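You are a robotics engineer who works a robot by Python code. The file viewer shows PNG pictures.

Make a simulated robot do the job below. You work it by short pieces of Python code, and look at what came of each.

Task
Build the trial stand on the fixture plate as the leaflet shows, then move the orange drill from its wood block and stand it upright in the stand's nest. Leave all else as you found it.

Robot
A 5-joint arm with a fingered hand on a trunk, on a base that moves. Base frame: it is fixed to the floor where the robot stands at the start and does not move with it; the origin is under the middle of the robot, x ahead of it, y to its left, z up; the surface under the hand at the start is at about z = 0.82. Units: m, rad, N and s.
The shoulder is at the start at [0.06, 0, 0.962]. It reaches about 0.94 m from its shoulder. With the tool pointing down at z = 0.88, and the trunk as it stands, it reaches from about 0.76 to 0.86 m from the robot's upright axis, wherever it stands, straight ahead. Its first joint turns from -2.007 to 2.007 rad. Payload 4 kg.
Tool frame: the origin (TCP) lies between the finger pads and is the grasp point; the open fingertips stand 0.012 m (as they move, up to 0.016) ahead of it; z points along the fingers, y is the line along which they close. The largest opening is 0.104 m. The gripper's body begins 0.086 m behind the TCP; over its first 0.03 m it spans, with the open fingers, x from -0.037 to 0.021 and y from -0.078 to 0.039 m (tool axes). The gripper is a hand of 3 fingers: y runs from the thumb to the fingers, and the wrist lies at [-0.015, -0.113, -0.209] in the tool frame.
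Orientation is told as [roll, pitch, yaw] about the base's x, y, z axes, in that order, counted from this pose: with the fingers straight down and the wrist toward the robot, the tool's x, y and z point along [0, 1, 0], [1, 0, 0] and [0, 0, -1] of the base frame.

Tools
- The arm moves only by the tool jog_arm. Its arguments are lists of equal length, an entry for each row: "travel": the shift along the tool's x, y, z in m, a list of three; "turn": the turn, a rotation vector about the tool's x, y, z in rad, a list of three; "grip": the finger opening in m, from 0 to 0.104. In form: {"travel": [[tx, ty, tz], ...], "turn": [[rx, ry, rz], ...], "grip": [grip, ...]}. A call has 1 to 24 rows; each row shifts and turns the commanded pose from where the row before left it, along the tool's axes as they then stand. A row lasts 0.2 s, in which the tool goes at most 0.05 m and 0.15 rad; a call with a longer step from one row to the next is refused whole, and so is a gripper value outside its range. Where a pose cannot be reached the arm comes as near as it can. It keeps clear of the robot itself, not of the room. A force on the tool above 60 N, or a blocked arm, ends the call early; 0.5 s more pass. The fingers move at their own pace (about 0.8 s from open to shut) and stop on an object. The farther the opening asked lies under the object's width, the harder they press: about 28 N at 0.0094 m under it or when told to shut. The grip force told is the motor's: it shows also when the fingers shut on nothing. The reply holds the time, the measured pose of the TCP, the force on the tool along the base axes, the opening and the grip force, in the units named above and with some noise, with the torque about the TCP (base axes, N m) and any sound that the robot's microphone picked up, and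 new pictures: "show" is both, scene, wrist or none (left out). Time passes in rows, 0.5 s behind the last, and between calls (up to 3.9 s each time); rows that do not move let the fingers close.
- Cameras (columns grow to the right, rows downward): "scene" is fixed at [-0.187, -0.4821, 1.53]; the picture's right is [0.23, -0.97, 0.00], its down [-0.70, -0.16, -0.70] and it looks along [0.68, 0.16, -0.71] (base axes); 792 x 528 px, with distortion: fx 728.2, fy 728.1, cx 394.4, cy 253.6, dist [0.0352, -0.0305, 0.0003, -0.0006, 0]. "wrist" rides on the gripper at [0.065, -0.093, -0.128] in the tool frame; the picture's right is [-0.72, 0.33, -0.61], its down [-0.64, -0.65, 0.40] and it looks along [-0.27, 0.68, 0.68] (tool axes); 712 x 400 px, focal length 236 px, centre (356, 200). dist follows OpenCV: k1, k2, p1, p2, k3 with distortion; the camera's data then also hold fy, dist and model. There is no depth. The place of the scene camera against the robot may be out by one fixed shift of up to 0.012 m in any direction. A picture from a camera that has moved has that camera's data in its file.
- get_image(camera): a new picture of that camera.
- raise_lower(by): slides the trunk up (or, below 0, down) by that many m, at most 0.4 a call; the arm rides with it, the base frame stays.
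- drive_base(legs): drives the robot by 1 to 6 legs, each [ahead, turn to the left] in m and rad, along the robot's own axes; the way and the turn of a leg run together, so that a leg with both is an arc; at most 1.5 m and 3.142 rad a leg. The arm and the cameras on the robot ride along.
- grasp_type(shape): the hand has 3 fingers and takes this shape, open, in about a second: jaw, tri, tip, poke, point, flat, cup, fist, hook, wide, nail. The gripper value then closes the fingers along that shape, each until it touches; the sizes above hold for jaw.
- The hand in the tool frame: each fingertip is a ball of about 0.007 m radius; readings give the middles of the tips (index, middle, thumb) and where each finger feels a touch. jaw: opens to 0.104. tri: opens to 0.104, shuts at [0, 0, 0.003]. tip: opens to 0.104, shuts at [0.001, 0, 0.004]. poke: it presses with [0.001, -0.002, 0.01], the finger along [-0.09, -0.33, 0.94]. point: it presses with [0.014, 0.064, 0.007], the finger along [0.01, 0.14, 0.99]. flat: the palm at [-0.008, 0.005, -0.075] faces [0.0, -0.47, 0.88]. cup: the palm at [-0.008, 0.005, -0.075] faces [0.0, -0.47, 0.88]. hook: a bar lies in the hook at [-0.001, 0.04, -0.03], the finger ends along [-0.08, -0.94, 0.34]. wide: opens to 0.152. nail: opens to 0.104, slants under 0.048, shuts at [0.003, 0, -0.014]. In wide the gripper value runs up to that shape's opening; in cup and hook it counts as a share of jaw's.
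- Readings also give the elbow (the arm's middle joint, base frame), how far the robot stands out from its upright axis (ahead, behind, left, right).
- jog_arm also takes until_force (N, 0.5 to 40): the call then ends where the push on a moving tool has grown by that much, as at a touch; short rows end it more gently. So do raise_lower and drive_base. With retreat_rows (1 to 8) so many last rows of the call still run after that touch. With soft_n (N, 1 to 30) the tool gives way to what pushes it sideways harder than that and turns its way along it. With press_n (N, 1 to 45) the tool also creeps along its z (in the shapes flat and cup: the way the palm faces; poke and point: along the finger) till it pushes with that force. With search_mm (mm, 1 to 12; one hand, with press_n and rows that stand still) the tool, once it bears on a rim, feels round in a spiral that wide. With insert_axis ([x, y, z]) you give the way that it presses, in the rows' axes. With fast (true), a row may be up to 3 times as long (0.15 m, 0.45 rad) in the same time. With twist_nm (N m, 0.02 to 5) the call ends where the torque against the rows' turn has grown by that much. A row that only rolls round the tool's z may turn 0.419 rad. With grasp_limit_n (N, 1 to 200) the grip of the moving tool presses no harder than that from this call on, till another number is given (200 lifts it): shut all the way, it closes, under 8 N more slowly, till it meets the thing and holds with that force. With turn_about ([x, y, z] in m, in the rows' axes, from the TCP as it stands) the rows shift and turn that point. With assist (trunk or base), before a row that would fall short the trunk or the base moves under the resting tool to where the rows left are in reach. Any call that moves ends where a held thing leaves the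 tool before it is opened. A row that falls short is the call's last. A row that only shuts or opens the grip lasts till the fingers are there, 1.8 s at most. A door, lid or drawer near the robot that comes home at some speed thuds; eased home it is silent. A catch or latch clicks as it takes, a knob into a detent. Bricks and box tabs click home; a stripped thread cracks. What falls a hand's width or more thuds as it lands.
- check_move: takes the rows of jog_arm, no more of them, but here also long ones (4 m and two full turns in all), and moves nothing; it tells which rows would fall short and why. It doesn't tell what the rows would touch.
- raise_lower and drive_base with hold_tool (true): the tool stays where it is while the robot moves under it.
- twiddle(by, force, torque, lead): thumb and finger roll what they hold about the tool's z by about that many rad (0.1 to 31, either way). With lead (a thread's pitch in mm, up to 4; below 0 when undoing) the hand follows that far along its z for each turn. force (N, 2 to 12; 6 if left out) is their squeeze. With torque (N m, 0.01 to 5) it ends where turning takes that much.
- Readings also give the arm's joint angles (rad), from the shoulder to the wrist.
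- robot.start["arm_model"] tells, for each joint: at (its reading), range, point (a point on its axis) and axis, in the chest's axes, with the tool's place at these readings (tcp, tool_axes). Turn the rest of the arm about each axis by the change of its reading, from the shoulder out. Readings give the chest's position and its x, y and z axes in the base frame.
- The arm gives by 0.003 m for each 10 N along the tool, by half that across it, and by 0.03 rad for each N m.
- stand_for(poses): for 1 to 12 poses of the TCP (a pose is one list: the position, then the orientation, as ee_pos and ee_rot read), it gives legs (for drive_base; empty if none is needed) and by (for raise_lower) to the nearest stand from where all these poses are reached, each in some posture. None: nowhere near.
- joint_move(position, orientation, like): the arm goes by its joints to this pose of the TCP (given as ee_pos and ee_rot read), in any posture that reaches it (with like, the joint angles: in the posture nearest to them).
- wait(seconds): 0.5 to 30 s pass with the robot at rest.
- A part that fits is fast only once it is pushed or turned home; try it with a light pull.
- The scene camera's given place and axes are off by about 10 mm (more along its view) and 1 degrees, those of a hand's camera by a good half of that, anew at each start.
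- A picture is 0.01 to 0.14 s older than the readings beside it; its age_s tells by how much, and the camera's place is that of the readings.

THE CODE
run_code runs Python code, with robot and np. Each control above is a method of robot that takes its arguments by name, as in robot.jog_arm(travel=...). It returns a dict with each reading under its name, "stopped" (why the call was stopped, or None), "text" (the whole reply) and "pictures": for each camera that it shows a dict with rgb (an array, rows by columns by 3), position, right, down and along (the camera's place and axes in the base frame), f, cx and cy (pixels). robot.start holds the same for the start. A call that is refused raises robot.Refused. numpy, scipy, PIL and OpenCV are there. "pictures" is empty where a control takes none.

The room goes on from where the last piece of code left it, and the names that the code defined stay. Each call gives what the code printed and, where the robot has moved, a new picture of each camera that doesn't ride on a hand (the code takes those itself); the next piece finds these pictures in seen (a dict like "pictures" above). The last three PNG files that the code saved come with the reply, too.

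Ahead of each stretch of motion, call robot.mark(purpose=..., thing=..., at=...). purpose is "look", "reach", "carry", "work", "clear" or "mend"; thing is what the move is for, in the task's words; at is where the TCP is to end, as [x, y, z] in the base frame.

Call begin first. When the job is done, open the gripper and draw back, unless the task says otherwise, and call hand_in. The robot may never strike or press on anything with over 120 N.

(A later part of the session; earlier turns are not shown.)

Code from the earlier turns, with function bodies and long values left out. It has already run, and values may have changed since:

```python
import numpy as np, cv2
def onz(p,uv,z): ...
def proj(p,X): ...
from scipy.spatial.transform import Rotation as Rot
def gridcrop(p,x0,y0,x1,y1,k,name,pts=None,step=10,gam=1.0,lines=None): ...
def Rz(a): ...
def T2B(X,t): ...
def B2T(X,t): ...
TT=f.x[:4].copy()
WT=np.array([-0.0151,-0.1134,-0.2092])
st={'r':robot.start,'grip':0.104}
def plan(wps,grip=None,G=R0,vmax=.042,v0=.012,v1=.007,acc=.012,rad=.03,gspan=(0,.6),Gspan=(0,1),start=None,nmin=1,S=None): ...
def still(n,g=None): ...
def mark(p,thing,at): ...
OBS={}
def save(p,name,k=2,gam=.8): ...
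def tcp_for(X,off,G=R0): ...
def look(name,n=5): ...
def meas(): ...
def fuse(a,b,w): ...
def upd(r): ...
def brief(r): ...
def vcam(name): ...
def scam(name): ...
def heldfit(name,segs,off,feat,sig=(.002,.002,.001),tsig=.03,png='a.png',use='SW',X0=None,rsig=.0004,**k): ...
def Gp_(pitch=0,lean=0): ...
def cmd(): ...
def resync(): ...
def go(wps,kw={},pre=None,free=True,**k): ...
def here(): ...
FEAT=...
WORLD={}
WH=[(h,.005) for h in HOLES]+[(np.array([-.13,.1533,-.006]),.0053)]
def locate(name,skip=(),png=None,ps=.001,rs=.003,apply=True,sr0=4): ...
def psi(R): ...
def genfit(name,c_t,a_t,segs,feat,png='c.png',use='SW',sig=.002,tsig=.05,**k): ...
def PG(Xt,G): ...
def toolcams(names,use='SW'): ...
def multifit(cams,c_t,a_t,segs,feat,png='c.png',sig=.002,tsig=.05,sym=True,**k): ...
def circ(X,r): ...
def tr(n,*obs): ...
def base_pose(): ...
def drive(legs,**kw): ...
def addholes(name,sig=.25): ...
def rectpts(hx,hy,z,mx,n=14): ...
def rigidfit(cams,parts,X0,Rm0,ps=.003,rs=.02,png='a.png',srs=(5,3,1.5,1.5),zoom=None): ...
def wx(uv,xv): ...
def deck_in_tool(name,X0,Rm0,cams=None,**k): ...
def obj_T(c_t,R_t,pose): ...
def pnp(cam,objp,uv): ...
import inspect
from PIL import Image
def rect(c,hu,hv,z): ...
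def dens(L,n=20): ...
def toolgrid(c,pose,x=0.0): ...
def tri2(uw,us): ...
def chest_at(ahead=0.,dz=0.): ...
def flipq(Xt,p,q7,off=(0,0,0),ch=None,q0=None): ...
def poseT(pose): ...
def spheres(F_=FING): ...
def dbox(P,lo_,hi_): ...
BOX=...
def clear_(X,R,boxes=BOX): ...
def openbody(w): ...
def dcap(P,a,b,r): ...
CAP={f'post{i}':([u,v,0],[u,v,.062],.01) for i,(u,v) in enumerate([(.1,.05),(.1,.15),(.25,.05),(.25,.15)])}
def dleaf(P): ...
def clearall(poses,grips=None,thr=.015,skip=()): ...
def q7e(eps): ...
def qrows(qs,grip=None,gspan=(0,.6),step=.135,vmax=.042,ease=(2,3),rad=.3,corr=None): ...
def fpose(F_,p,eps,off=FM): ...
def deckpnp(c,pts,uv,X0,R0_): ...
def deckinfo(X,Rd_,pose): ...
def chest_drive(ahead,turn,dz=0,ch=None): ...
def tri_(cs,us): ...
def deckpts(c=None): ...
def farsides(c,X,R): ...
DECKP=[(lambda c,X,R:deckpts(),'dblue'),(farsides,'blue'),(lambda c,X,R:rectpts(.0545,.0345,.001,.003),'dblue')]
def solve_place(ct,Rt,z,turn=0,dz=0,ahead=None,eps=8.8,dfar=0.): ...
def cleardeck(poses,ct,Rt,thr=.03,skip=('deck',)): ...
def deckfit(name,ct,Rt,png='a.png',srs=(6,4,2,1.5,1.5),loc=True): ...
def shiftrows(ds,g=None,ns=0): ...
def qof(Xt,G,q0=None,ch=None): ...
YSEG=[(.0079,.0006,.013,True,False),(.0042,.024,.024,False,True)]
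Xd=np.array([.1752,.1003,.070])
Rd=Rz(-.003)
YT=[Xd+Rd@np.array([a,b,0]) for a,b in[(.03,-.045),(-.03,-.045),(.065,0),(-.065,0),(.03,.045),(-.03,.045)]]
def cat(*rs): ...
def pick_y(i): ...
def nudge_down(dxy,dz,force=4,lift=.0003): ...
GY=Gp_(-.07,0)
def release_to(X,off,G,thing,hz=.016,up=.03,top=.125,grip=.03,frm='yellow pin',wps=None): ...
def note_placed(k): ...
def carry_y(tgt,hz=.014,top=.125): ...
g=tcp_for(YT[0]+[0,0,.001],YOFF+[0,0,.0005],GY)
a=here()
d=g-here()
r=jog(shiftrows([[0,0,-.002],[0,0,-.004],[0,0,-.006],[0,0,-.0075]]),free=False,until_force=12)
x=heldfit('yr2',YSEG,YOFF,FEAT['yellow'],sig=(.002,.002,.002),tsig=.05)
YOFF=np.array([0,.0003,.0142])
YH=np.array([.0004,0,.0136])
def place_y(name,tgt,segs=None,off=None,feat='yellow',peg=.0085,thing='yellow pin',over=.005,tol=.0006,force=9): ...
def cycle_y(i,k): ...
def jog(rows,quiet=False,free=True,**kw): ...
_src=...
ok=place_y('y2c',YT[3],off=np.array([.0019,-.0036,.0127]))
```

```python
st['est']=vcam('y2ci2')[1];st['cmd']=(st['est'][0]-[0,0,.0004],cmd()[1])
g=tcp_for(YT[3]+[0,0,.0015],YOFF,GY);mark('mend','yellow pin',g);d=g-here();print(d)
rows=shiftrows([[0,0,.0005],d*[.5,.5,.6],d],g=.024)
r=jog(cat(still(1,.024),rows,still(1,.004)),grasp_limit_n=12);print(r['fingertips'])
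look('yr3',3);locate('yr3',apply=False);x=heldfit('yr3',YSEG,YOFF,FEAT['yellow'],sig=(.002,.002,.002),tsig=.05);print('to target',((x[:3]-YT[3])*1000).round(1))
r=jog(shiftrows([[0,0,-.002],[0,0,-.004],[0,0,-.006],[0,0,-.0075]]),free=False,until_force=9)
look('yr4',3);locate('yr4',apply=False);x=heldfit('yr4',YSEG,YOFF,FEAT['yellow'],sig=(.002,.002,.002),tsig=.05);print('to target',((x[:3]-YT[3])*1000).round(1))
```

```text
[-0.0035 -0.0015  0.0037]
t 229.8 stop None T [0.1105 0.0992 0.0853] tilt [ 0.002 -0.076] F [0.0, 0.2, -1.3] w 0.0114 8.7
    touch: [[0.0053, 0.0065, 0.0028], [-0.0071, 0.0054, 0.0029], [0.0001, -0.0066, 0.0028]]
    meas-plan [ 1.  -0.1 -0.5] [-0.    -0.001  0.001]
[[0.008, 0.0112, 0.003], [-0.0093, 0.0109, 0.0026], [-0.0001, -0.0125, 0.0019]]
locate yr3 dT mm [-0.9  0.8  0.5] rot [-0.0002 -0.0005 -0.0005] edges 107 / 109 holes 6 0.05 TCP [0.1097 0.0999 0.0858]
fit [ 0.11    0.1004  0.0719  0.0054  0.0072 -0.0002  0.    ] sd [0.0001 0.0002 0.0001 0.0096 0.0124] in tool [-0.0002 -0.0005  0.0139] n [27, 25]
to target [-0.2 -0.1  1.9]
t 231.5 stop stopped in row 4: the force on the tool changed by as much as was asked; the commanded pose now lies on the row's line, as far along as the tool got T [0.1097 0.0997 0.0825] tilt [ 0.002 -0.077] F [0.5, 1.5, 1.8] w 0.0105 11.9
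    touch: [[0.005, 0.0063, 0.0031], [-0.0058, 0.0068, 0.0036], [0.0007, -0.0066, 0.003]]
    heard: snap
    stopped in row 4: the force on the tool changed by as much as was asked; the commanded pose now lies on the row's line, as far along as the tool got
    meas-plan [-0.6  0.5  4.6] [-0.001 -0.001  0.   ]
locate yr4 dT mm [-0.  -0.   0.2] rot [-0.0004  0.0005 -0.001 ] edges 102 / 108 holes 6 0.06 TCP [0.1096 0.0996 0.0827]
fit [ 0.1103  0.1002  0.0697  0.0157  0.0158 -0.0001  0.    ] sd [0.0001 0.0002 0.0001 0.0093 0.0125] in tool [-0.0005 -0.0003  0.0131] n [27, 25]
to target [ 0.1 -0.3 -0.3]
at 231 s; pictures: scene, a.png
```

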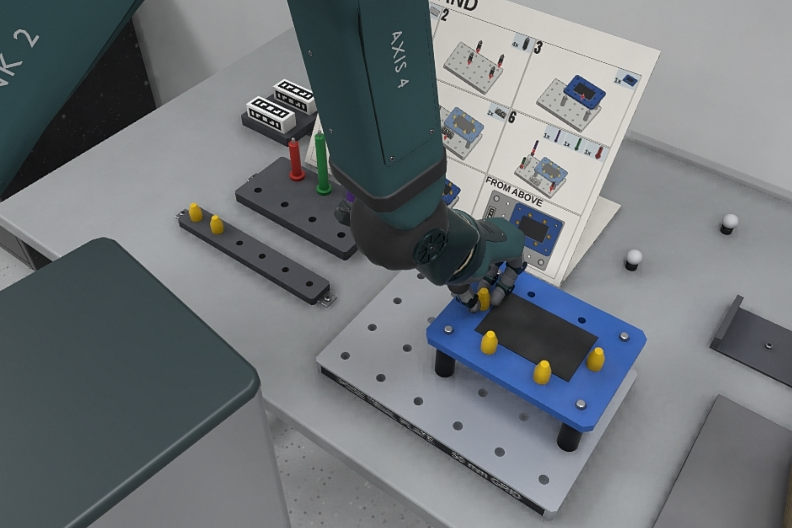

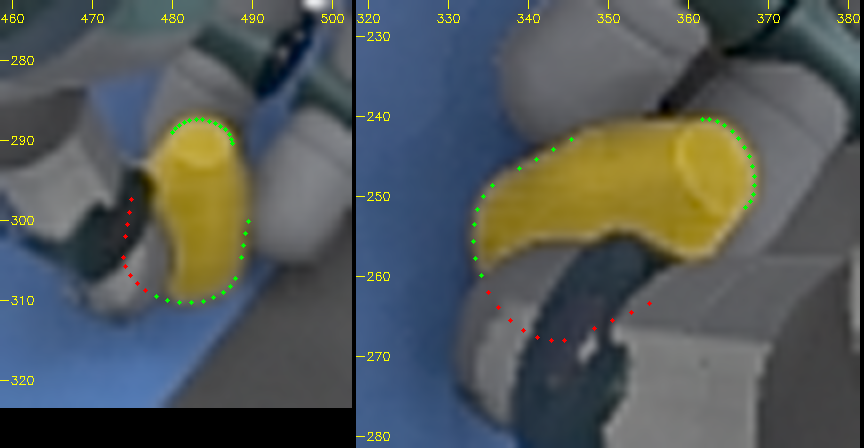

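```python
note_placed(3)
for i in(2,3,4,5): WH.append((np.array([-.31+.04*i,.0652,-.0116]),.0044))
def loc(name,**k):
    look(name,3);Rc_=cmd()[1];locate(name,**k)
    if k.get('apply',True): st['cmd']=(cmd()[0],fuse((np.zeros(3),Rc_),vcam(name)[1],.8)[1])
def hfit(name,segs,off,feat,png='a.png',**k):
    x=heldfit(name,segs,off,FEAT[feat],sig=(.003,.003,.002),tsig=.04,png=png,**k)
    return heldfit(name,segs,off,FEAT[feat],sig=(.002,.002,.002),tsig=.04,X0=x[:3],png=png,srs=(2,1.5,1.5),**k)
def place_peg(name,tgt,segs,off,feat='yellow',peg=.0085,thing='yellow pin',over=.005,force=9,snap=True,f1=3):
    for k in range(2):
        nm=name+'h'+str(k);loc(nm);x=hfit(nm,segs,off,feat);tip=x[:3]-np.array([x[3],x[4],1])*peg*.6
        d=tgt-tip;h=x[2]-tgt[2];print('corr mm',(d[:2]*1000).round(1),'height',round(h,4));assert np.linalg.norm(d[:2])<.008
        P,R=vcam(nm)[1];off=R.T@(T2B(x[:3],TT)-P);mark('work',thing,B2T(P,TT)+[d[0],d[1],-h])
        if k==1 or np.linalg.norm(d[:2])<.002: break
        dz=min(0,peg+.003-h);jog(shiftrows([[d[0]*.6,d[1]*.6,dz*.5],[d[0],d[1],dz]]))
    zs=[min(0,-(h-peg-.0015)*.3),min(0,-(h-peg-.0015)*.9)];n=int(np.ceil((peg-.002)/.003));zs+=list(np.linspace(zs[-1],-h+.0028,n+1)[1:])
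    r=jog(shiftrows([[d[0],d[1],z] for z in zs]),free=False,until_force=f1)
    for k in range(3):
        nm=name+'i'+str(k);loc(nm,apply=False);x=hfit(nm,segs,off,feat);e=x[:3]-tgt;print('to target',(e*1000).round(1))
        if e[2]<peg-.003: break
        tip=x[:3]-np.array([x[3],x[4],1])*peg;d=(tgt-tip)[:2]
        if k==2 or np.linalg.norm(d)>.003: return False
        r=nudge_down(d*.85,-e[2]+.0028,f1,lift=.0006)
    r=jog(shiftrows([[0,0,z] for z in np.linspace(0,-e[2]-over,4)[1:]]),free=False,until_force=force)
    nm=name+'p';loc(nm,apply=False);x=hfit(nm,segs,off,feat);e=x[:3]-tgt;print('to target',(e*1000).round(1))
    return bool(e[2]<.0007 and('snap' in r['text'] or not snap))
def pick_y(i):
    X=WORLD[f'y{i}'][0];g=tcp_for(X,YOFF,GY);mark('reach','yellow pin',g)
    rows,poses=plan([g+[0,0,min(.012,here()[2]-g[2]-.002)],g],G=GY,grip=.03,start=cmd(),rad=.006,vmax=.012,v0=.008,v1=.004,acc=.006)
    r=jog(cat(rows,still(2,.004)),grasp_limit_n=12,free=True);print(r['fingertips'])
    assert not r['stopped'] and .007<r['gripper_width']<.02 and all(isinstance(t,list) for t in r['touch']),r['touch']
    del WORLD[f'y{i}'];del CAP[f'y{i}'];WH.append((X,.0044));return r
def cycle_y(i,k):
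    r=release_to(WORLD[f'y{i}'][0],YOFF,GY,'yellow pin',hz=.018)
    loc(f'y{i}a')
    pick_y(i);carry_y(YT[k],hz=.013,top=.127)
    ok=place_peg(f'y{i}b',YT[k],YSEG,YH)
    if ok: note_placed(k)
    return ok
ok=cycle_y(1,4);print(ok)
```

```text
t 236.7 stop None T [-0.2686  0.0651  0.0181] tilt [ 0.    -0.067] F [0.1, 0.1, -0.5] w 0.0301 0.2
    meas-plan [ 0.9  1.1 -2.8] [ 0.     0.004 -0.004]
locate y1a dT mm [-0.1  0.  -0.2] rot [-0.0023 -0.0013  0.0006] edges 104 / 109 holes 2 0.42 TCP [-0.2687  0.0651  0.0179]
t 239.4 stop None T [-0.2689  0.0643  0.0017] tilt [ 0.    -0.066] F [0.0, -0.6, 1.2] w 0.0083 8.6
    mean force: [-0.03, 0.34, 0.17]
    touch: [[0.0048, 0.0064, 0.0037], [-0.0047, 0.0048, 0.0034], [0.0015, -0.008, 0.0031]]
    meas-plan [ 0.6  0.3 -1.2] [-0.     0.005 -0.003]
[[0.0078, 0.0096, 0.0035], [-0.0087, 0.0083, 0.0039], [0.0001, -0.0133, 0.0022]]
t 243.3 stop None T [0.2053 0.1428 0.0974] tilt [-0.   -0.07] F [0.7, 0.4, 0.7] w 0.0087 8.4
    touch: [[0.005, 0.0063, 0.0042], [-0.0048, 0.0046, 0.0038], [0.0022, -0.008, 0.0027]]
    meas-plan [-0.1 -1.6  1. ] [-0.     0.    -0.001]
locate y1bh0 dT mm [-1.4  0.5  0.7] rot [-0.0005  0.0014 -0.0025] edges 70 / 72 holes 2 0.1 TCP [0.2038 0.1433 0.0981]
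fit [ 0.2032  0.1438  0.0851  0.0072  0.0001 -0.0001  0.    ] sd [0.0002 0.0003 0.0001 0.0101 0.0135] in tool [ 0.0008 -0.0007  0.0131] n [26, 24]
fit [ 0.2032  0.1438  0.0851  0.0084  0.0002 -0.0001 -0.    ] sd [0.0002 0.0003 0.0001 0.0097 0.0134] in tool [ 0.0008 -0.0007  0.0131] n [26, 24]
corr mm [2.2 1.4] height 0.0151
t 244.1 stop None T [0.2071 0.1439 0.093 ] tilt [-0.002 -0.07 ] F [0.5, 0.0, -0.1] w 0.0087 8.2
    touch: [[0.0048, 0.0058, 0.0046], [-0.0047, 0.0055, 0.0039], [0.0025, -0.0075, 0.0034]]
    meas-plan [ 1.2 -1.  -1.9] [0.    0.001 0.004]
locate y1bh1 dT mm [-1.1  0.3  0.3] rot [-0.0004  0.0019 -0.0021] edges 72 / 72 holes 1 0.06 TCP [0.206  0.1442 0.0933]
fit [ 0.2054  0.1447  0.0802  0.0086 -0.0004 -0.0001 -0.    ] sd [0.0002 0.0003 0.0001 0.0102 0.0136] in tool [ 0.0008 -0.0007  0.0131] n [24, 24]
fit [ 0.2054  0.1446  0.0802  0.0099  0.0007 -0.0001 -0.    ] sd [0.0002 0.0003 0.0001 0.0104 0.0137] in tool [ 0.0008 -0.0007  0.0131] n [24, 24]
corr mm [0.  0.6] height 0.0102
t 245.6 stop None T [0.2085 0.1445 0.0866] tilt [-0.002 -0.069] F [-0.3, 0.9, 0.7] w 0.0087 7.9
    touch: [[0.0054, 0.0058, 0.0042], [-0.005, 0.0052, 0.0031], [0.0008, -0.0086, 0.0032]]
    meas-plan [ 2.5 -0.2  0.7] [0.001 0.001 0.001]
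locate y1bi0 dT mm [-1.9  0.6  0.2] rot [-0.0041 -0.     -0.0034] edges 64 / 72 holes 1 0.14 TCP [0.2067 0.1451 0.0868]
fit [ 0.2058  0.1455  0.0737  0.0481  0.0159 -0.0001  0.    ] sd [0.0002 0.0003 0.0001 0.0115 0.0149] in tool [ 0.001  -0.0009  0.0131] n [25, 26]
fit [ 0.2058  0.1455  0.0737  0.0478  0.015  -0.0001  0.    ] sd [0.0002 0.0003 0.0001 0.0113 0.0146] in tool [ 0.001  -0.0008  0.0131] n [25, 26]
to target [0.5 0.3 3.7]
t 246.9 stop stopped in row 3: the force on the tool changed by as much as was asked; the commanded pose now lies on the row's line, as far along as the tool got T [0.2079 0.1454 0.084 ] tilt [-0.001 -0.069] F [0.1, 1.7, 2.8] w 0.0074 11.9
    touch: [[0.0051, 0.0063, 0.0037], [-0.0039, 0.0047, 0.0042], [0.0005, -0.0084, 0.0036]]
    stopped in row 3: the force on the tool changed by as much as was asked; the commanded pose now lies on the row's line, as far along as the tool got
    meas-plan [1.9 0.7 6.7] [0.001 0.001 0.001]
locate y1bp dT mm [-1.  -0.3  0.1] rot [-0.0042  0.0002 -0.0031] edges 71 / 72 holes 1 0.14 TCP [0.2069 0.1451 0.0841]
fit [ 0.2058  0.1456  0.0709  0.0487  0.0184 -0.0001  0.    ] sd [0.0002 0.0002 0.0001 0.0107 0.0131] in tool [ 0.0012 -0.0009  0.0131] n [24, 26]
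fit [ 0.2058  0.1456  0.0709  0.0485  0.0191 -0.0001  0.    ] sd [0.0002 0.0002 0.0001 0.0105 0.0135] in tool [ 0.0012 -0.0009  0.0131] n [24, 26]
to target [0.5 0.3 0.9]
False
at 247 s; pictures: scene, a.png
```

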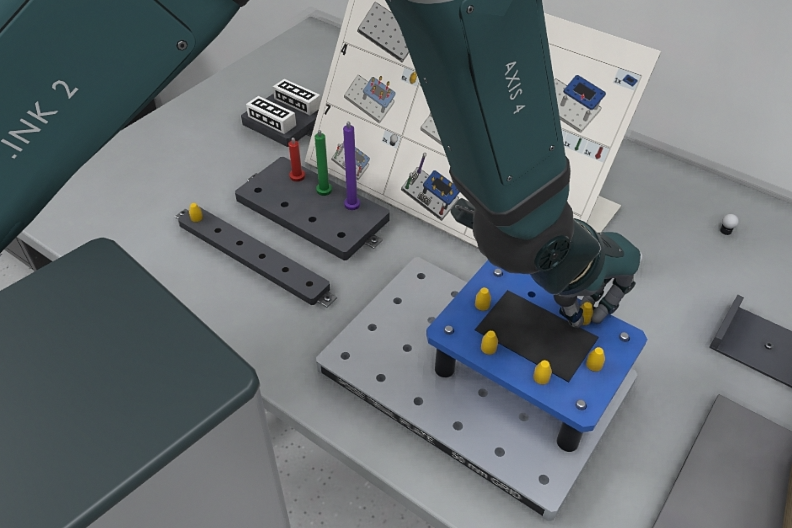

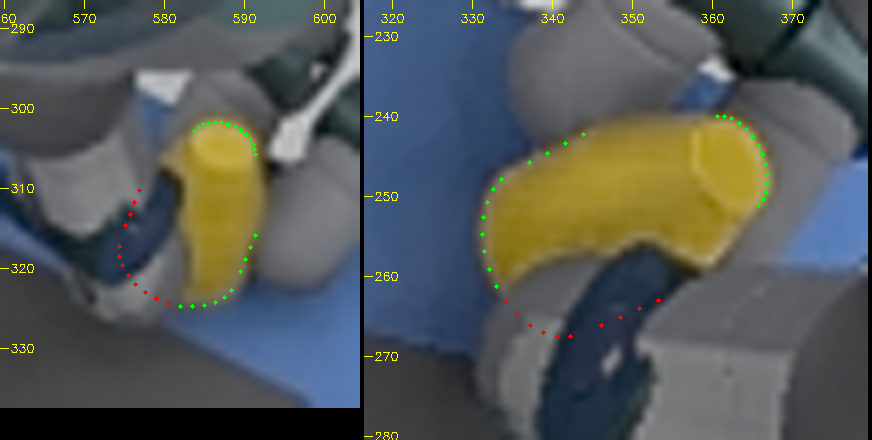

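```python
r=jog(shiftrows([[-.0008,-.0003,-.0005],[-.0008,-.0003,-.0025],[-.0008,-.0003,-.0045],[-.0008,-.0003,-.0065]]),free=False,until_force=10)
loc('y1q',apply=False);x=hfit('y1q',YSEG,YH,'yellow');print(((x[:3]-YT[4])*1000).round(1))
```

```text
t 248.4 stop stopped in row 4: the force on the tool changed by as much as was asked; the commanded pose now lies on the row's line, as far along as the tool got T [0.2067 0.1449 0.0824] tilt [-0.002 -0.068] F [-0.6, 1.4, 2.0] w 0.0084 12.2
    touch: [[0.0059, 0.0057, 0.0036], [-0.0055, 0.0044, 0.0039], [0.0004, -0.0085, 0.0043]]
    stopped in row 4: the force on the tool changed by as much as was asked; the commanded pose now lies on the row's line, as far along as the tool got
    meas-plan [-0.8 -0.3  6.2] [ 0.     0.001 -0.   ]
locate y1q dT mm [-0.4 -0.2  1.5] rot [-0.0022  0.     -0.0035] edges 72 / 72 holes 1 0.11 TCP [0.2063 0.1447 0.0839]
fit [ 0.2054  0.1452  0.071   0.0393  0.0229 -0.0001 -0.    ] sd [0.0002 0.0002 0.0001 0.0103 0.0127] in tool [ 0.0011 -0.0009  0.0128] n [24, 26]
fit [ 0.2054  0.1451  0.071   0.0398  0.0244 -0.0001 -0.    ] sd [0.0002 0.0002 0.0001 0.0101 0.0129] in tool [ 0.0011 -0.0009  0.0128] n [24, 26]
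[ 0.  -0.1  1. ]
at 248 s; pictures: scene, a.png
```

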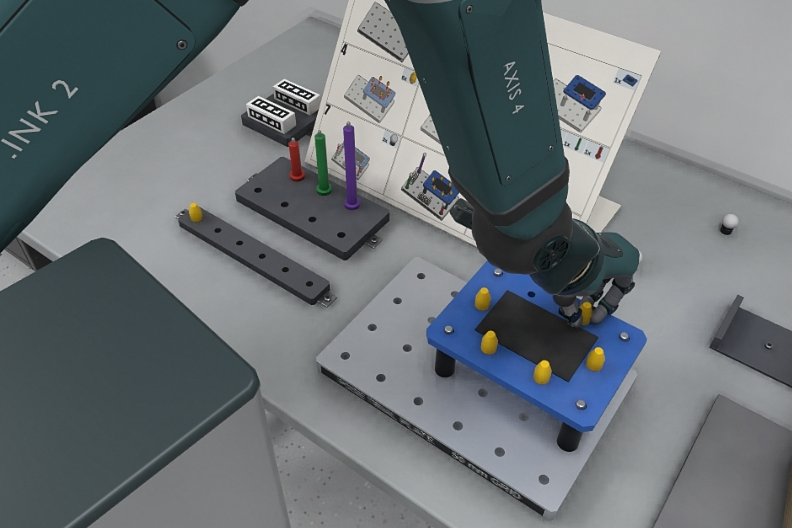

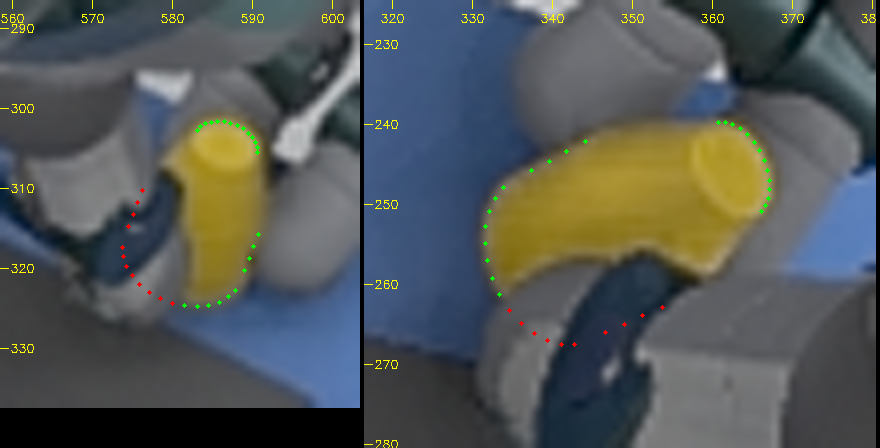

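```python
st['est']=vcam('y1q')[1];st['cmd']=(st['est'][0]-[0,0,.0008],cmd()[1])
rows=shiftrows([[0,0,.002],[-.0003,-.0003,.0042]],g=.02)
mark('mend','yellow pin',here()+[0,0,.004])
r=jog(cat(still(1,.02),rows,still(2,.004)),grasp_limit_n=12);print(r['fingertips'])
loc('yr5',apply=False);x=hfit('yr5',YSEG,YOFF,'yellow');print('to target',((x[:3]-YT[4])*1000).round(1))
r=jog(shiftrows([[0,0,-.002],[0,0,-.004],[0,0,-.006],[0,0,-.0075]]),free=False,until_force=10)
loc('yr6',apply=False);x=hfit('yr6',YSEG,YOFF,'yellow');print('to target',((x[:3]-YT[4])*1000).round(1))
```

```text
t 250.9 stop None T [0.2077 0.1443 0.0863] tilt [-0.002 -0.069] F [-0.2, 0.6, -1.5] w 0.0103 12.3
    mean force: [-0.12, 0.08, 0.27]
    touch: [[0.0066, 0.0077, 0.0036], [-0.004, 0.0051, 0.0031], [0.0017, -0.0075, 0.0023]]
    meas-plan [ 2.  -0.1 -1.2] [-0.    -0.    -0.002]
[[0.0092, 0.011, 0.004], [-0.0093, 0.0071, 0.0027], [-0.0001, -0.0123, 0.0017]]
locate yr5 dT mm [-0.9 -0.2  0.4] rot [-0.0026  0.0007 -0.0024] edges 72 / 72 holes 1 0.07 TCP [0.2068 0.1441 0.0867]
fit [ 0.2052  0.1455  0.0714  0.0061  0.0253 -0.0001 -0.    ] sd [0.0002 0.0002 0.0001 0.0103 0.0134] in tool [ 0.0021 -0.0004  0.0153] n [25, 27]
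fit [ 0.2052  0.1455  0.0714  0.0053  0.0258 -0.0001  0.    ] sd [0.0002 0.0002 0.0001 0.0103 0.0134] in tool [ 0.0021 -0.0004  0.0153] n [25, 27]
to target [-0.1  0.3  1.4]
t 252.6 stop stopped in row 4: the force on the tool changed by as much as was asked; the commanded pose now lies on the row's line, as far along as the tool got T [0.2074 0.1441 0.0843] tilt [ 0.001 -0.074] F [-2.3, 1.2, 3.4] w 0.0094 12.4
    touch: [[0.0055, 0.0073, 0.0048], [-0.0047, 0.004, 0.0016], [0.0008, -0.0082, 0.0023]]
    heard: snap
    stopped in row 4: the force on the tool changed by as much as was asked; the commanded pose now lies on the row's line, as far along as the tool got
    meas-plan [-0.1 -0.3  5.4] [-0.002 -0.006 -0.002]
locate yr6 dT mm [-0.7 -0.3  0.1] rot [-0.0019  0.0006 -0.0038] edges 72 / 72 holes 2 0.3 TCP [0.2068 0.1438 0.0844]
fit [ 0.205   0.1451  0.0699  0.0192  0.0143 -0.0001  0.    ] sd [0.0002 0.0002 0.0001 0.011  0.0141] in tool [ 0.0022 -0.0005  0.0144] n [24, 27]
fit [ 0.205   0.1451  0.0699  0.0198  0.016  -0.0001  0.    ] sd [0.0002 0.0002 0.0001 0.011  0.0144] in tool [ 0.0022 -0.0005  0.0145] n [24, 27]
to target [-0.4 -0.1 -0.1]
at 253 s; pictures: scene, a.png
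```

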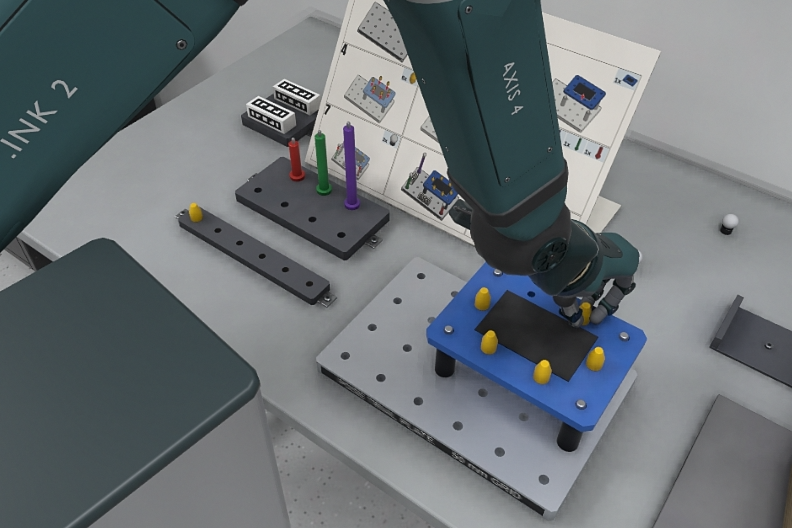

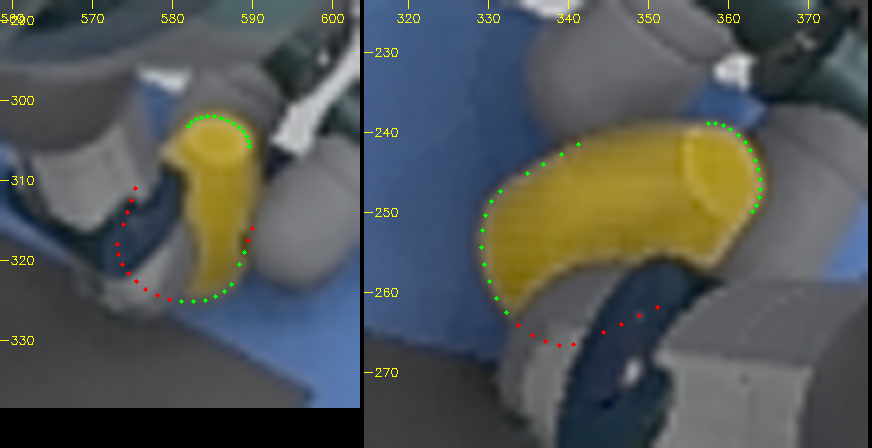

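```python
note_placed(4)
YOFF=np.array([0,.0003,.0161]);YH=np.array([.0004,-.0004,.015])
ok=cycle_y(0,5);print(ok)
```

```text
t 258.1 stop None T [-0.3095  0.0621  0.0209] tilt [ 0.003 -0.066] F [0.3, 0.7, 0.3] w 0.0273 0.1
    meas-plan [-0.4 -2.2 -1.8] [ 0.003  0.005 -0.004]
locate y0a dT mm [-0.8 -0.1  0.3] rot [-0.0011 -0.0011  0.0004] edges 97 / 113 holes 3 0.32 TCP [-0.3103  0.062   0.0212]
t 261.1 stop None T [-0.3069  0.0648  0.0047] tilt [ 0.001 -0.066] F [-1.5, 0.1, 0.1] w 0.0104 11.5
    mean force: [-1.12, -0.38, 0.16]
    touch: [[0.0054, 0.0079, 0.0028], [-0.0051, 0.0082, 0.0027], [0.0018, -0.0051, 0.0032]]
    meas-plan [2.8 1.  0.3] [ 0.001  0.005 -0.006]
[[0.009, 0.0122, 0.0029], [-0.0092, 0.0122, 0.0034], [-0.0002, -0.0106, 0.0032]]
t 265.0 stop None T [0.1455 0.1459 0.0966] tilt [ 0.    -0.069] F [0.3, 0.6, -0.4] w 0.009 8.7
    touch: [[0.0058, 0.0086, 0.0039], [-0.0054, 0.0094, 0.0035], [0.0009, -0.0052, 0.0025]]
    meas-plan [-0.1  1.5 -1.6] [ 0.001  0.001 -0.001]
locate y0bh0 dT mm [-0.4  0.4  0.4] rot [-0.0004 -0.0013 -0.0017] edges 72 / 72 holes 3 0.29 TCP [0.1451 0.1463 0.097 ]
fit [ 0.1449  0.1488  0.0815  0.03    0.0419 -0.0001  0.    ] sd [0.0002 0.0003 0.0001 0.0105 0.0179] in tool [0.0009 0.0012 0.0156] n [24, 24]
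fit [ 0.145   0.1488  0.0815  0.0282  0.0411 -0.0001 -0.    ] sd [0.0002 0.0003 0.0001 0.0103 0.0178] in tool [0.0008 0.0013 0.0156] n [24, 24]
corr mm [ 0.5 -3.2] height 0.0115
t 265.6 stop None T [0.1457 0.1432 0.0965] tilt [-0.    -0.069] F [0.0, 0.7, -0.4] w 0.009 8.5
    touch: [[0.0061, 0.0086, 0.0046], [-0.0048, 0.009, 0.0026], [0.0014, -0.0054, 0.0037]]
    meas-plan [ 0.2  0.2 -0.7] [-0.002  0.001  0.   ]
locate y0bh1 dT mm [-0.5 -0.3  0.3] rot [-0.0009 -0.0011 -0.0016] edges 68 / 72 holes 4 0.25 TCP [0.1452 0.1429 0.0968]
fit [ 0.1451  0.1455  0.0813  0.0267  0.0346 -0.0001 -0.    ] sd [0.0002 0.0003 0.0001 0.01   0.0172] in tool [0.0008 0.0013 0.0156] n [24, 24]
fit [ 0.1451  0.1455  0.0814  0.0267  0.0326 -0.0001  0.    ] sd [0.0002 0.0003 0.0001 0.01   0.0174] in tool [0.0009 0.0014 0.0156] n [24, 24]
corr mm [0.3 0. ] height 0.0114
t 267.0 stop None T [0.1452 0.1431 0.0875] tilt [-0.    -0.069] F [0.0, -0.7, 1.0] w 0.009 8.7
    touch: [[0.0061, 0.0077, 0.004], [-0.0052, 0.0077, 0.0032], [0.0003, -0.0052, 0.0033]]
    meas-plan [-0.3  0.2 -0.8] [-0.001  0.001  0.001]
locate y0bi0 dT mm [-0.5 -0.2  0.9] rot [-0.0001 -0.0012 -0.0015] edges 68 / 72 holes 4 0.14 TCP [0.1447 0.1429 0.0884]
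fit [ 0.1447  0.1455  0.0732  0.0013  0.0242 -0.0001 -0.    ] sd [0.0001 0.0003 0.0001 0.0097 0.0144] in tool [0.0007 0.0014 0.0154] n [26, 26]
fit [ 0.1447  0.1455  0.0732  0.0015  0.0247 -0.0001 -0.    ] sd [0.0001 0.0002 0.0001 0.0096 0.0145] in tool [0.0007 0.0014 0.0154] n [26, 26]
to target [-0.6  0.1  3.2]
t 268.0 stop None T [0.1455 0.1424 0.0835] tilt [-0.    -0.073] F [1.4, 0.5, 9.2] w 0.0091 12.2
    touch: [[0.0066, 0.0083, 0.0042], [-0.0048, 0.009, 0.0041], [0.0004, -0.0062, 0.0037]]
    heard: snap
    meas-plan [-0.  -0.5  3.5] [-0.003 -0.003  0.001]
locate y0bp dT mm [-0.6  0.2  0.6] rot [-0.0003 -0.0004 -0.0019] edges 68 / 72 holes 3 0.17 TCP [0.1449 0.1426 0.0841]
fit [ 0.145   0.1453  0.07    0.0126  0.0063 -0.0001  0.    ] sd [0.0002 0.0003 0.0001 0.0094 0.0131] in tool [0.0007 0.0016 0.0143] n [25, 26]
fit [ 0.145   0.1453  0.07    0.0128  0.0076 -0.0001  0.    ] sd [0.0002 0.0003 0.0001 0.0095 0.0132] in tool [0.0007 0.0015 0.0143] n [25, 26]
to target [-0.3 -0.1 -0. ]
True
at 268 s; pictures: scene, a.png
```

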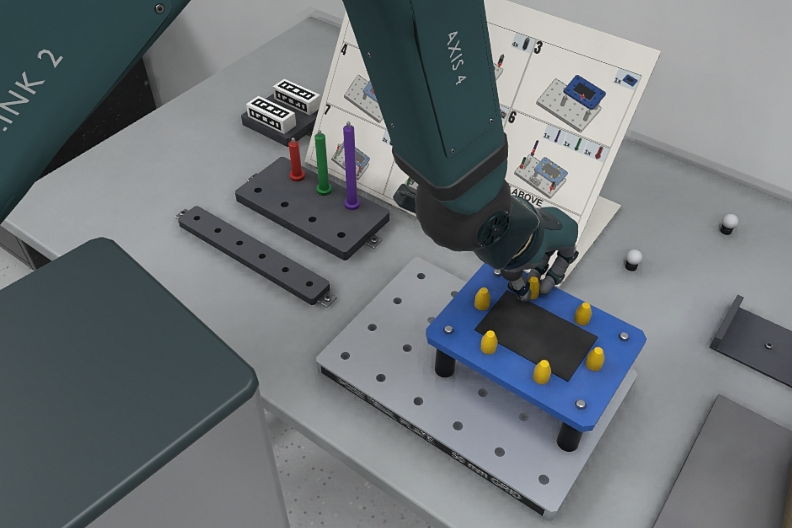

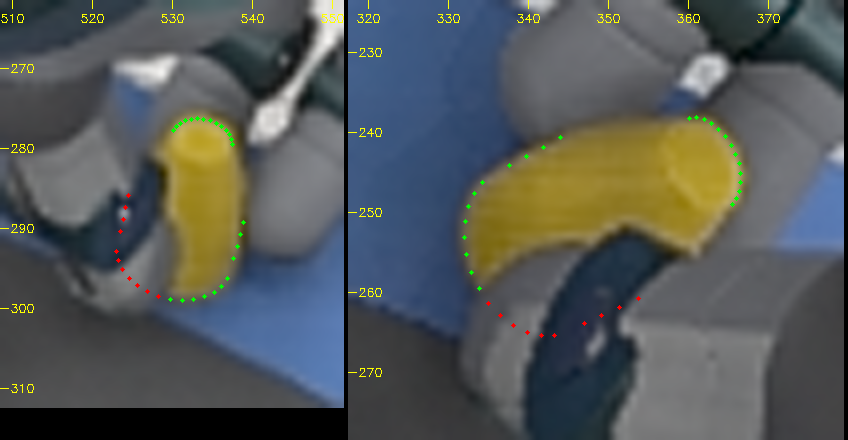

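```python
MK=np.array([.075,.028,.023])
def boxlines(X,R_=np.eye(3),s=MK):
    c=np.array([[a*s[0]/2,b*s[1]/2,z*s[2]] for z in(0,1) for a,b in[(-1,-1),(1,-1),(1,1),(-1,1)]])@R_.T+X
    return [dens(c[[0,1,2,3,0]],6),dens(c[[4,5,6,7,4]],6)]+[dens(c[[i,i+4]],4) for i in range(4)]
MF=np.array([-.375,.285,-.006]);MR=np.array([-.375,.345,-.006]);ims=[]
for c in(scam('y0bp'),vcam('y0a')[0],vcam('start')[0]):
    L=[proj(c,l) for X in(MF,MR) for l in boxlines(X)];uv=np.vstack(L);H_,W_=c['rgb'].shape[:2]
    lo_=np.clip(uv.min(0)-15,0,None).astype(int);hi_=np.minimum(uv.max(0)+15,[W_,H_]).astype(int);k=int(700/(hi_-lo_).max())
    ims.append(np.vstack([gridcrop(c,*lo_,*hi_,k,None),gridcrop(c,*lo_,*hi_,k,None,lines=L)]))
H=max(i.shape[0] for i in ims);Image.fromarray(np.hstack([np.pad(i,((0,H-i.shape[0]),(0,4),(0,0))) for i in ims])).save('a.png')
```

```text
at 268 s; pictures: a.png
```

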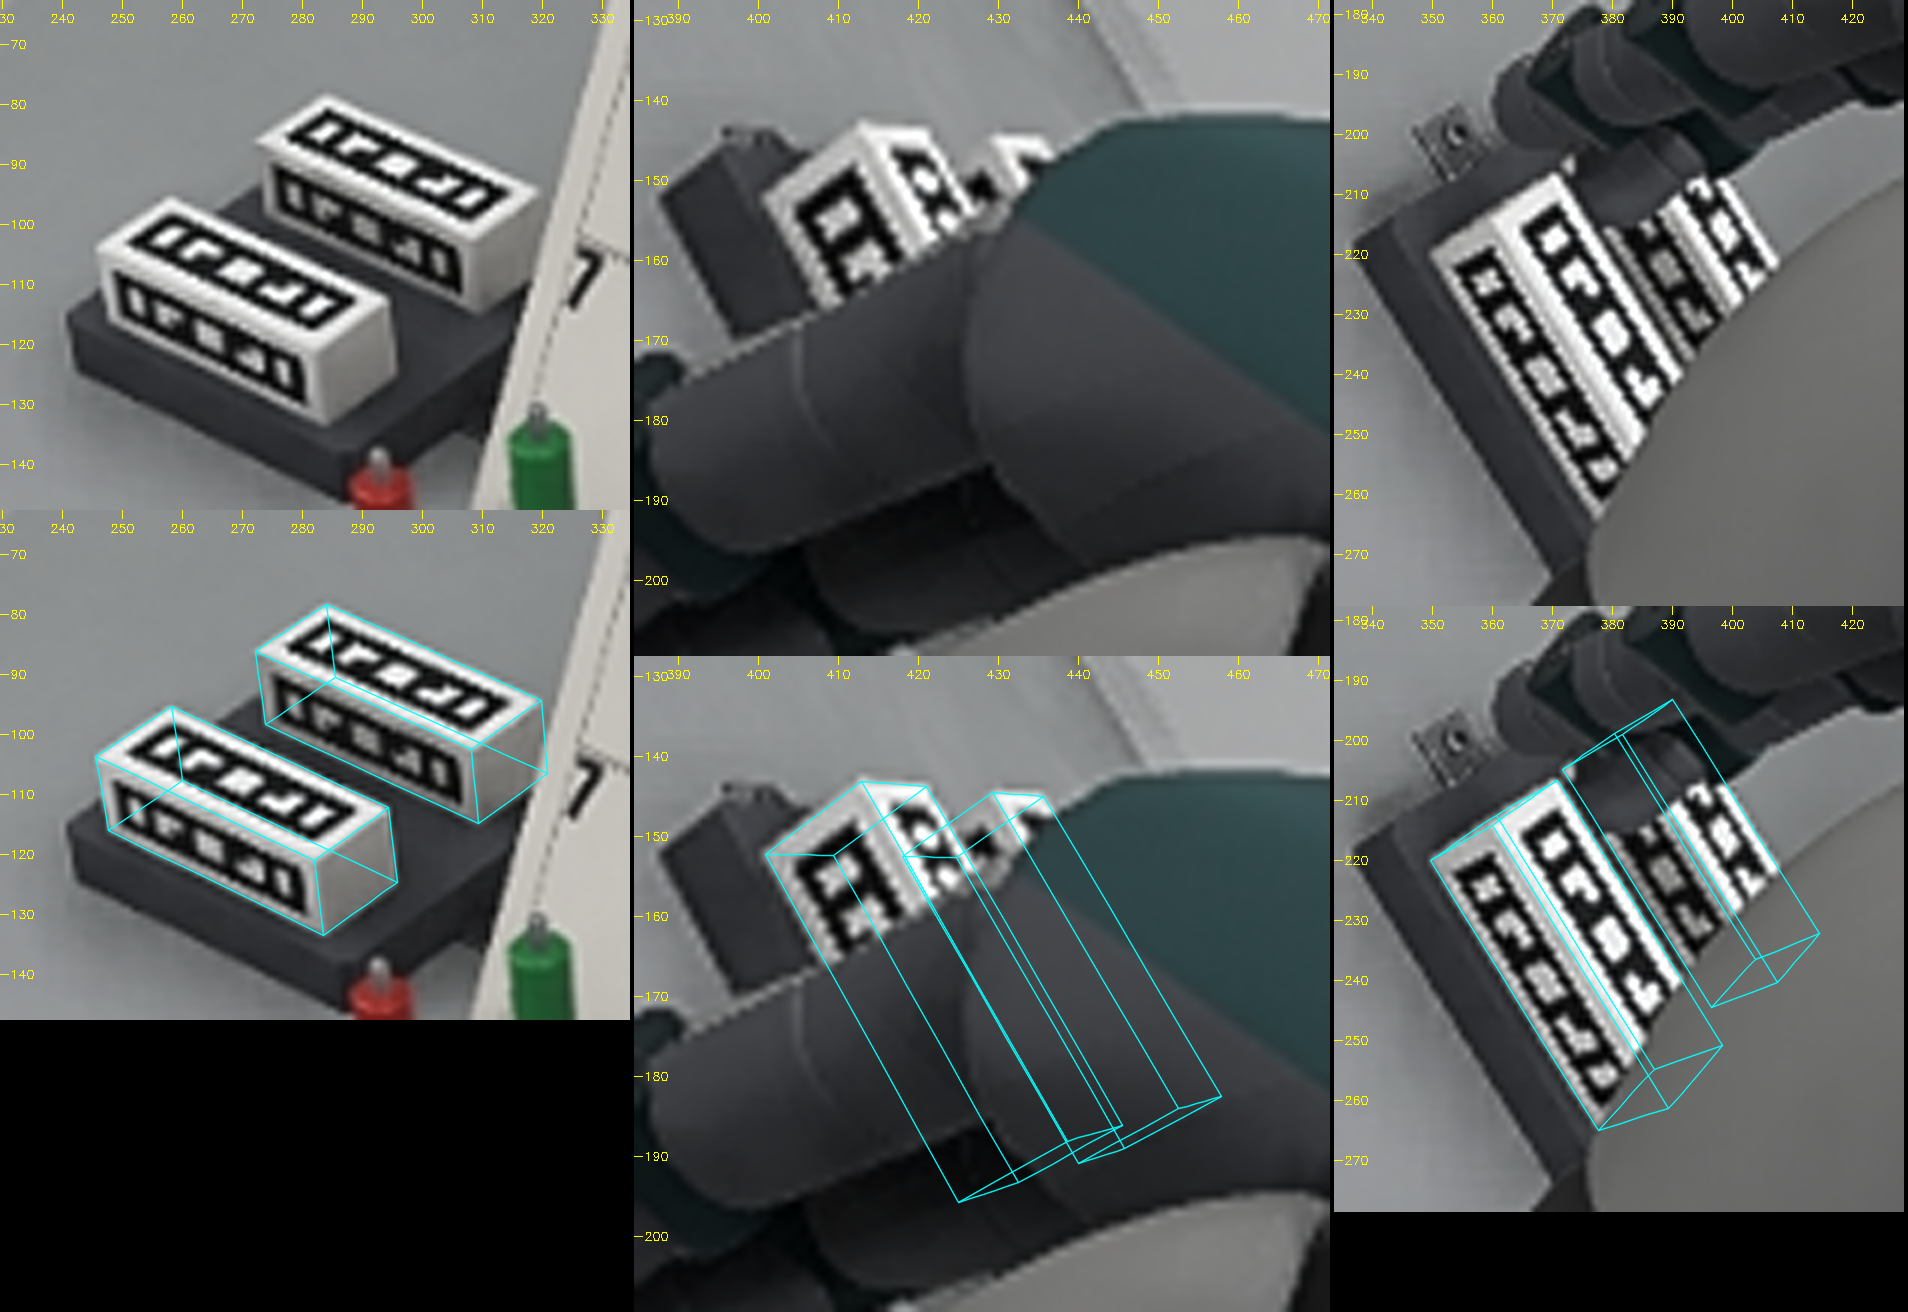

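```python
c=scam('start');r0=OBS['start']['r'];print(r0['robot x, y, heading'],B2T(np.zeros(3),TT))
def baseline(xy,h,z,a=.286,b=.326,rc=.0):
    pts=[]
    for sx,sy,a0 in((1,1,0),(-1,1,90),(-1,-1,180),(1,-1,270)):
        for t in np.radians(np.linspace(a0,a0+90,10)): pts.append([sx*(a-rc)+rc*np.cos(t),sy*(b-rc)+rc*np.sin(t),0])
    pts=np.array(pts+pts[:1])@Rz(h).T+[xy[0],xy[1],z];return dens(np.array([B2T(p,TT) for p in pts]),5)
L=[proj(c,baseline((0,0),0,z,rc=rc)) for z,rc in((.15,.1),(.15,.25))]
L=[l[(l[:,0]>-100)&(l[:,0]<400)&(l[:,1]>250)&(l[:,1]<700)] for l in L]
gridcrop(c,0,230,300,528,4,'a.png',lines=L,gam=.7,step=20)
save(vcam('start')[0],'b.png')
```

```text
[0.0044, 0.0032, -0.005] [-0.1747 -0.3745 -0.8434]
at 268 s; pictures: a.png, b.png
```

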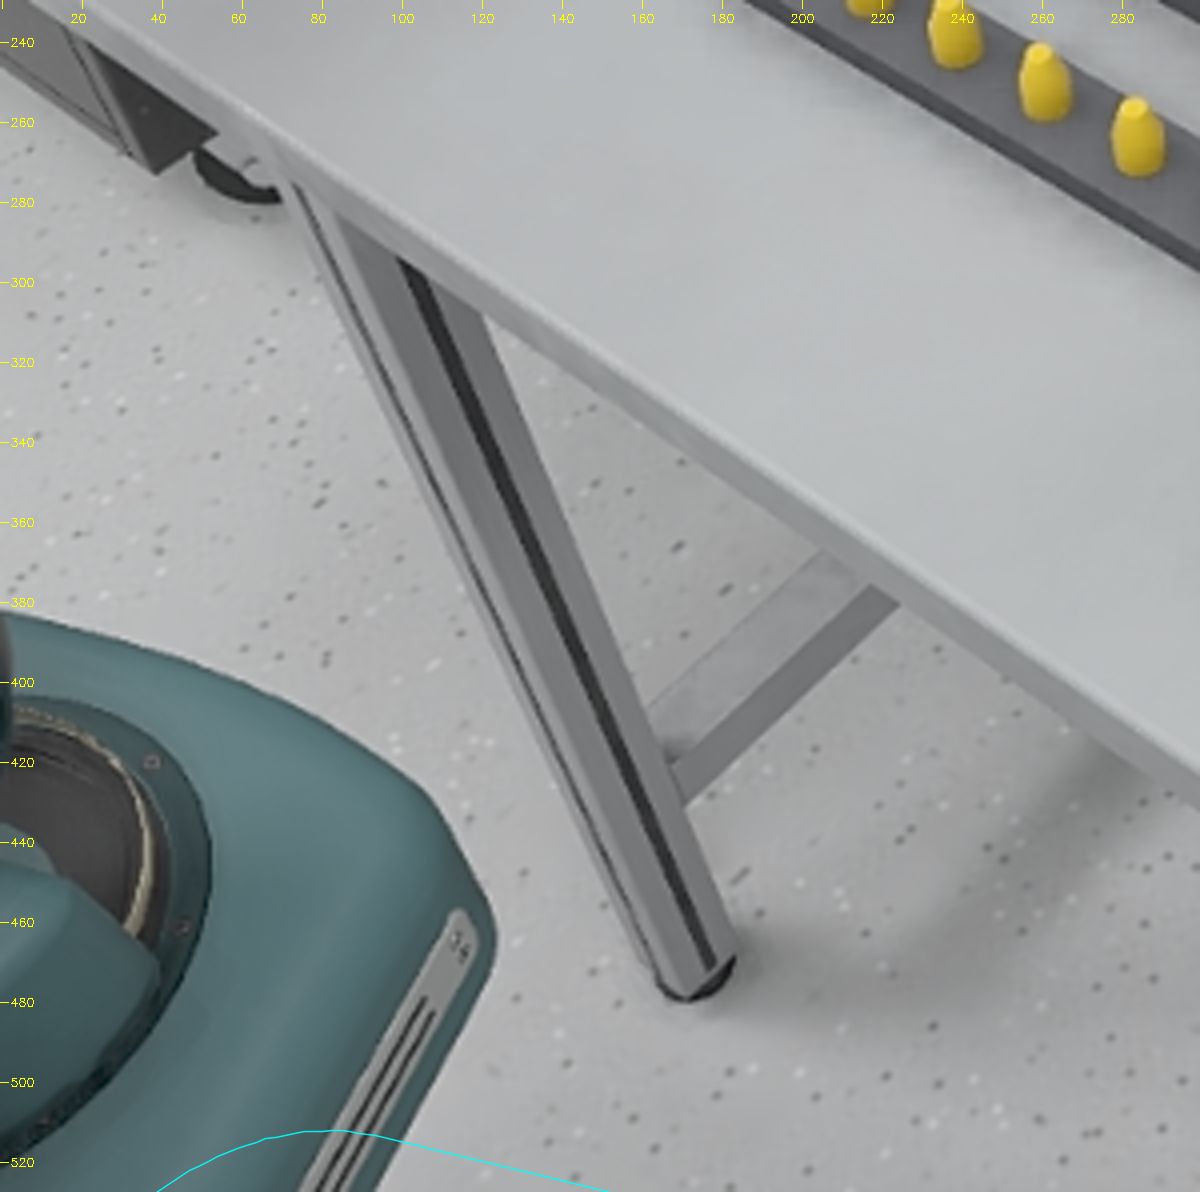

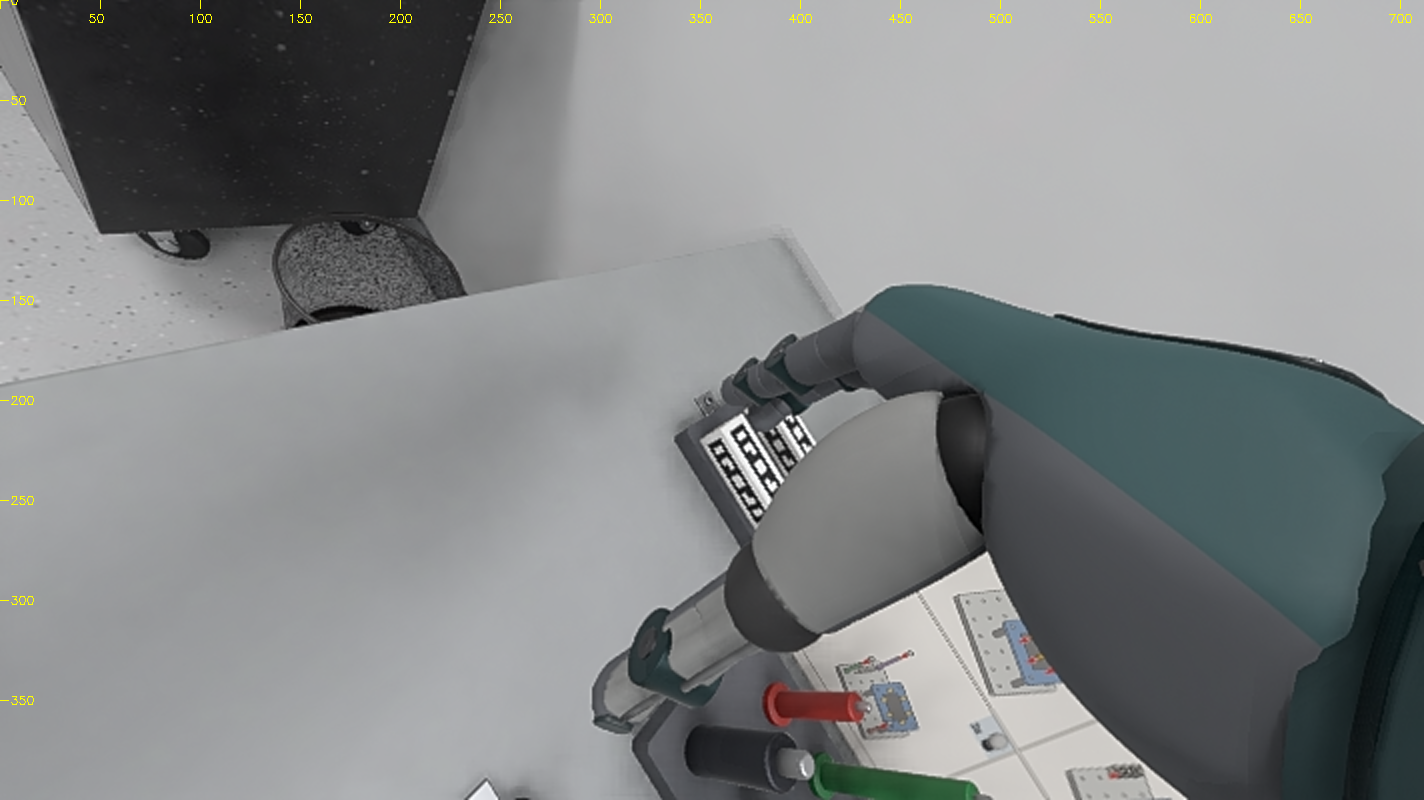

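```python
c=vcam('start')[0];print('bin rim',onz(c,np.array([[137,130],[150,160],[175,107],[230,145]]),-.56).round(2),'cabinet',onz(c,np.array([[50,116],[209,108]]),-.76).round(2))
BOX['mrack']=([-.43,.258,-.03],[-.32,.372,-.006]);BOX['mF']=([-.4125,.271,-.006],[-.3375,.299,.017]);BOX['mR']=([-.4125,.331,-.006],[-.3375,.359,.017])
for ph in(30,33,-33):
    G=Gp_(0,np.radians(ph));P,R=PG([-.375,.285,.008],G);print(ph,psi(R),B2T(P+R@WT,TT))
GB=Gp_(0,np.radians(33));BOFF=np.array([0,.003,.0035])
gB=tcp_for(MF+[0,0,.0138],BOFF,GB);print(gB,psi(PG(gB,GB)[1]))
a=here();hB=gB+[.012,-.004,.035]
st_g=st['grip'];st['grip']=.028
rows,poses=plan([a+[0,0,.05],[-.05,.08,.15],[-.33,.11,.14],[-.372,.24,.085],hB],G=GB,grip=.04,start=cmd(),rad=.05,Gspan=(.15,.85),gspan=(.1,.7));st['grip']=st_g
print(len(poses),clearall(poses,rows['grip'],.03,skip=('yp5','deck')))
print(clearall([PG(gB+(hB-gB)*s,GB) for s in np.linspace(0,1,6)],[.04]*6,.03));print(qof(gB,GB))
```

```text
bin rim [[-0.96  0.26 -0.56]
 [-0.86  0.25 -0.56]
 [-1.03  0.39 -0.56]
 [-0.86  0.49 -0.56]] cabinet [[-1.17  0.13 -0.76]
 [-1.17  0.62 -0.76]]
30 -6.238801682853195 [-0.2703  0.1595  0.1816]
33 -8.593856882348426 [-0.2668  0.154   0.1752]
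-33 67.04483227030413 [-0.3101  0.1475  0.1917]
[-0.3736  0.2817  0.0107] -8.577769001438195
21 {'t-yp3': (15.2, 0), 'm-mF': (14.0, 20), 'i-mF': (23.7, 20), 'm-mR': (27.1, 20), 't-mF': (24.8, 20), 'p2-leaf': (27.2, 20)}
{'i-table': (27.0, 0), 'i-mrack': (11.0, 0), 'i-mF': (2.8, 1), 'i-mR': (12.5, 0), 'm-table': (17.6, 0), 'm-mrack': (1.6, 0), 'm-mF': (-0.3, 2), 'm-mR': (3.0, 0), 't-table': (22.2, 0), 't-mrack': (6.5, 0), 't-mF': (7.7, 0), 'p2-leaf': (26.3, 3)}
[ 0.9581  1.3511  0.      1.1298  0.     -0.176   0.8237]
at 268 s; pictures: none, as the robot has not moved
```

```python
mark('work','yellow pin',here()+[0,0,.005])
r=jog(shiftrows([[0,0,.002],[0,0,.0042],[0,0,.0052]],ns=2),free=False)
loc('y0pull',apply=False);x=hfit('y0pull',YSEG,YH,'yellow');print('pin',((x[:3]-YT[5])*1000).round(1))
Xq,Rq_=rigidfit([vcam('y0pull')[0],scam('y0pull')],DECKP,Xd,Rd,ps=.001,rs=.01,png='b.png',srs=(2,1.5))
```

```text
t 269.3 stop None T [0.1451 0.1424 0.0841] tilt [-0.    -0.067] F [0.5, -1.3, -1.3] w 0.009 9.3
    mean force: [0.56, -0.59, -0.99]
    touch: [[0.0062, 0.0078, 0.0034], [-0.0047, 0.0089, 0.0027], [0.0003, -0.0055, 0.0034]]
    meas-plan [-0.5 -0.6 -1.2] [0.    0.002 0.   ]
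locate y0pull dT mm [-0.1  0.3  1. ] rot [ 0.0002 -0.0001 -0.0012] edges 94 / 98 holes 3 0.21 TCP [0.145  0.1427 0.0851]
fit [ 0.1449  0.1452  0.07    0.0137  0.0125 -0.0001  0.    ] sd [0.0001 0.0002 0.0001 0.0091 0.0121] in tool [0.0008 0.0014 0.0153] n [26, 26]
fit [ 0.145   0.1452  0.07    0.0124  0.0121 -0.0001  0.    ] sd [0.0001 0.0002 0.0001 0.0091 0.0124] in tool [0.0008 0.0014 0.0152] n [26, 26]
pin [-0.4 -0.2  0. ]
rigid [0.1753 0.1007 0.0699] rot [-0.0016 -0.0002  0.    ] inl 201 / 264 sd [0.     0.0001 0.0001 0.0015 0.0013 0.001 ]
at 269 s; pictures: scene, a.png, b.png
```

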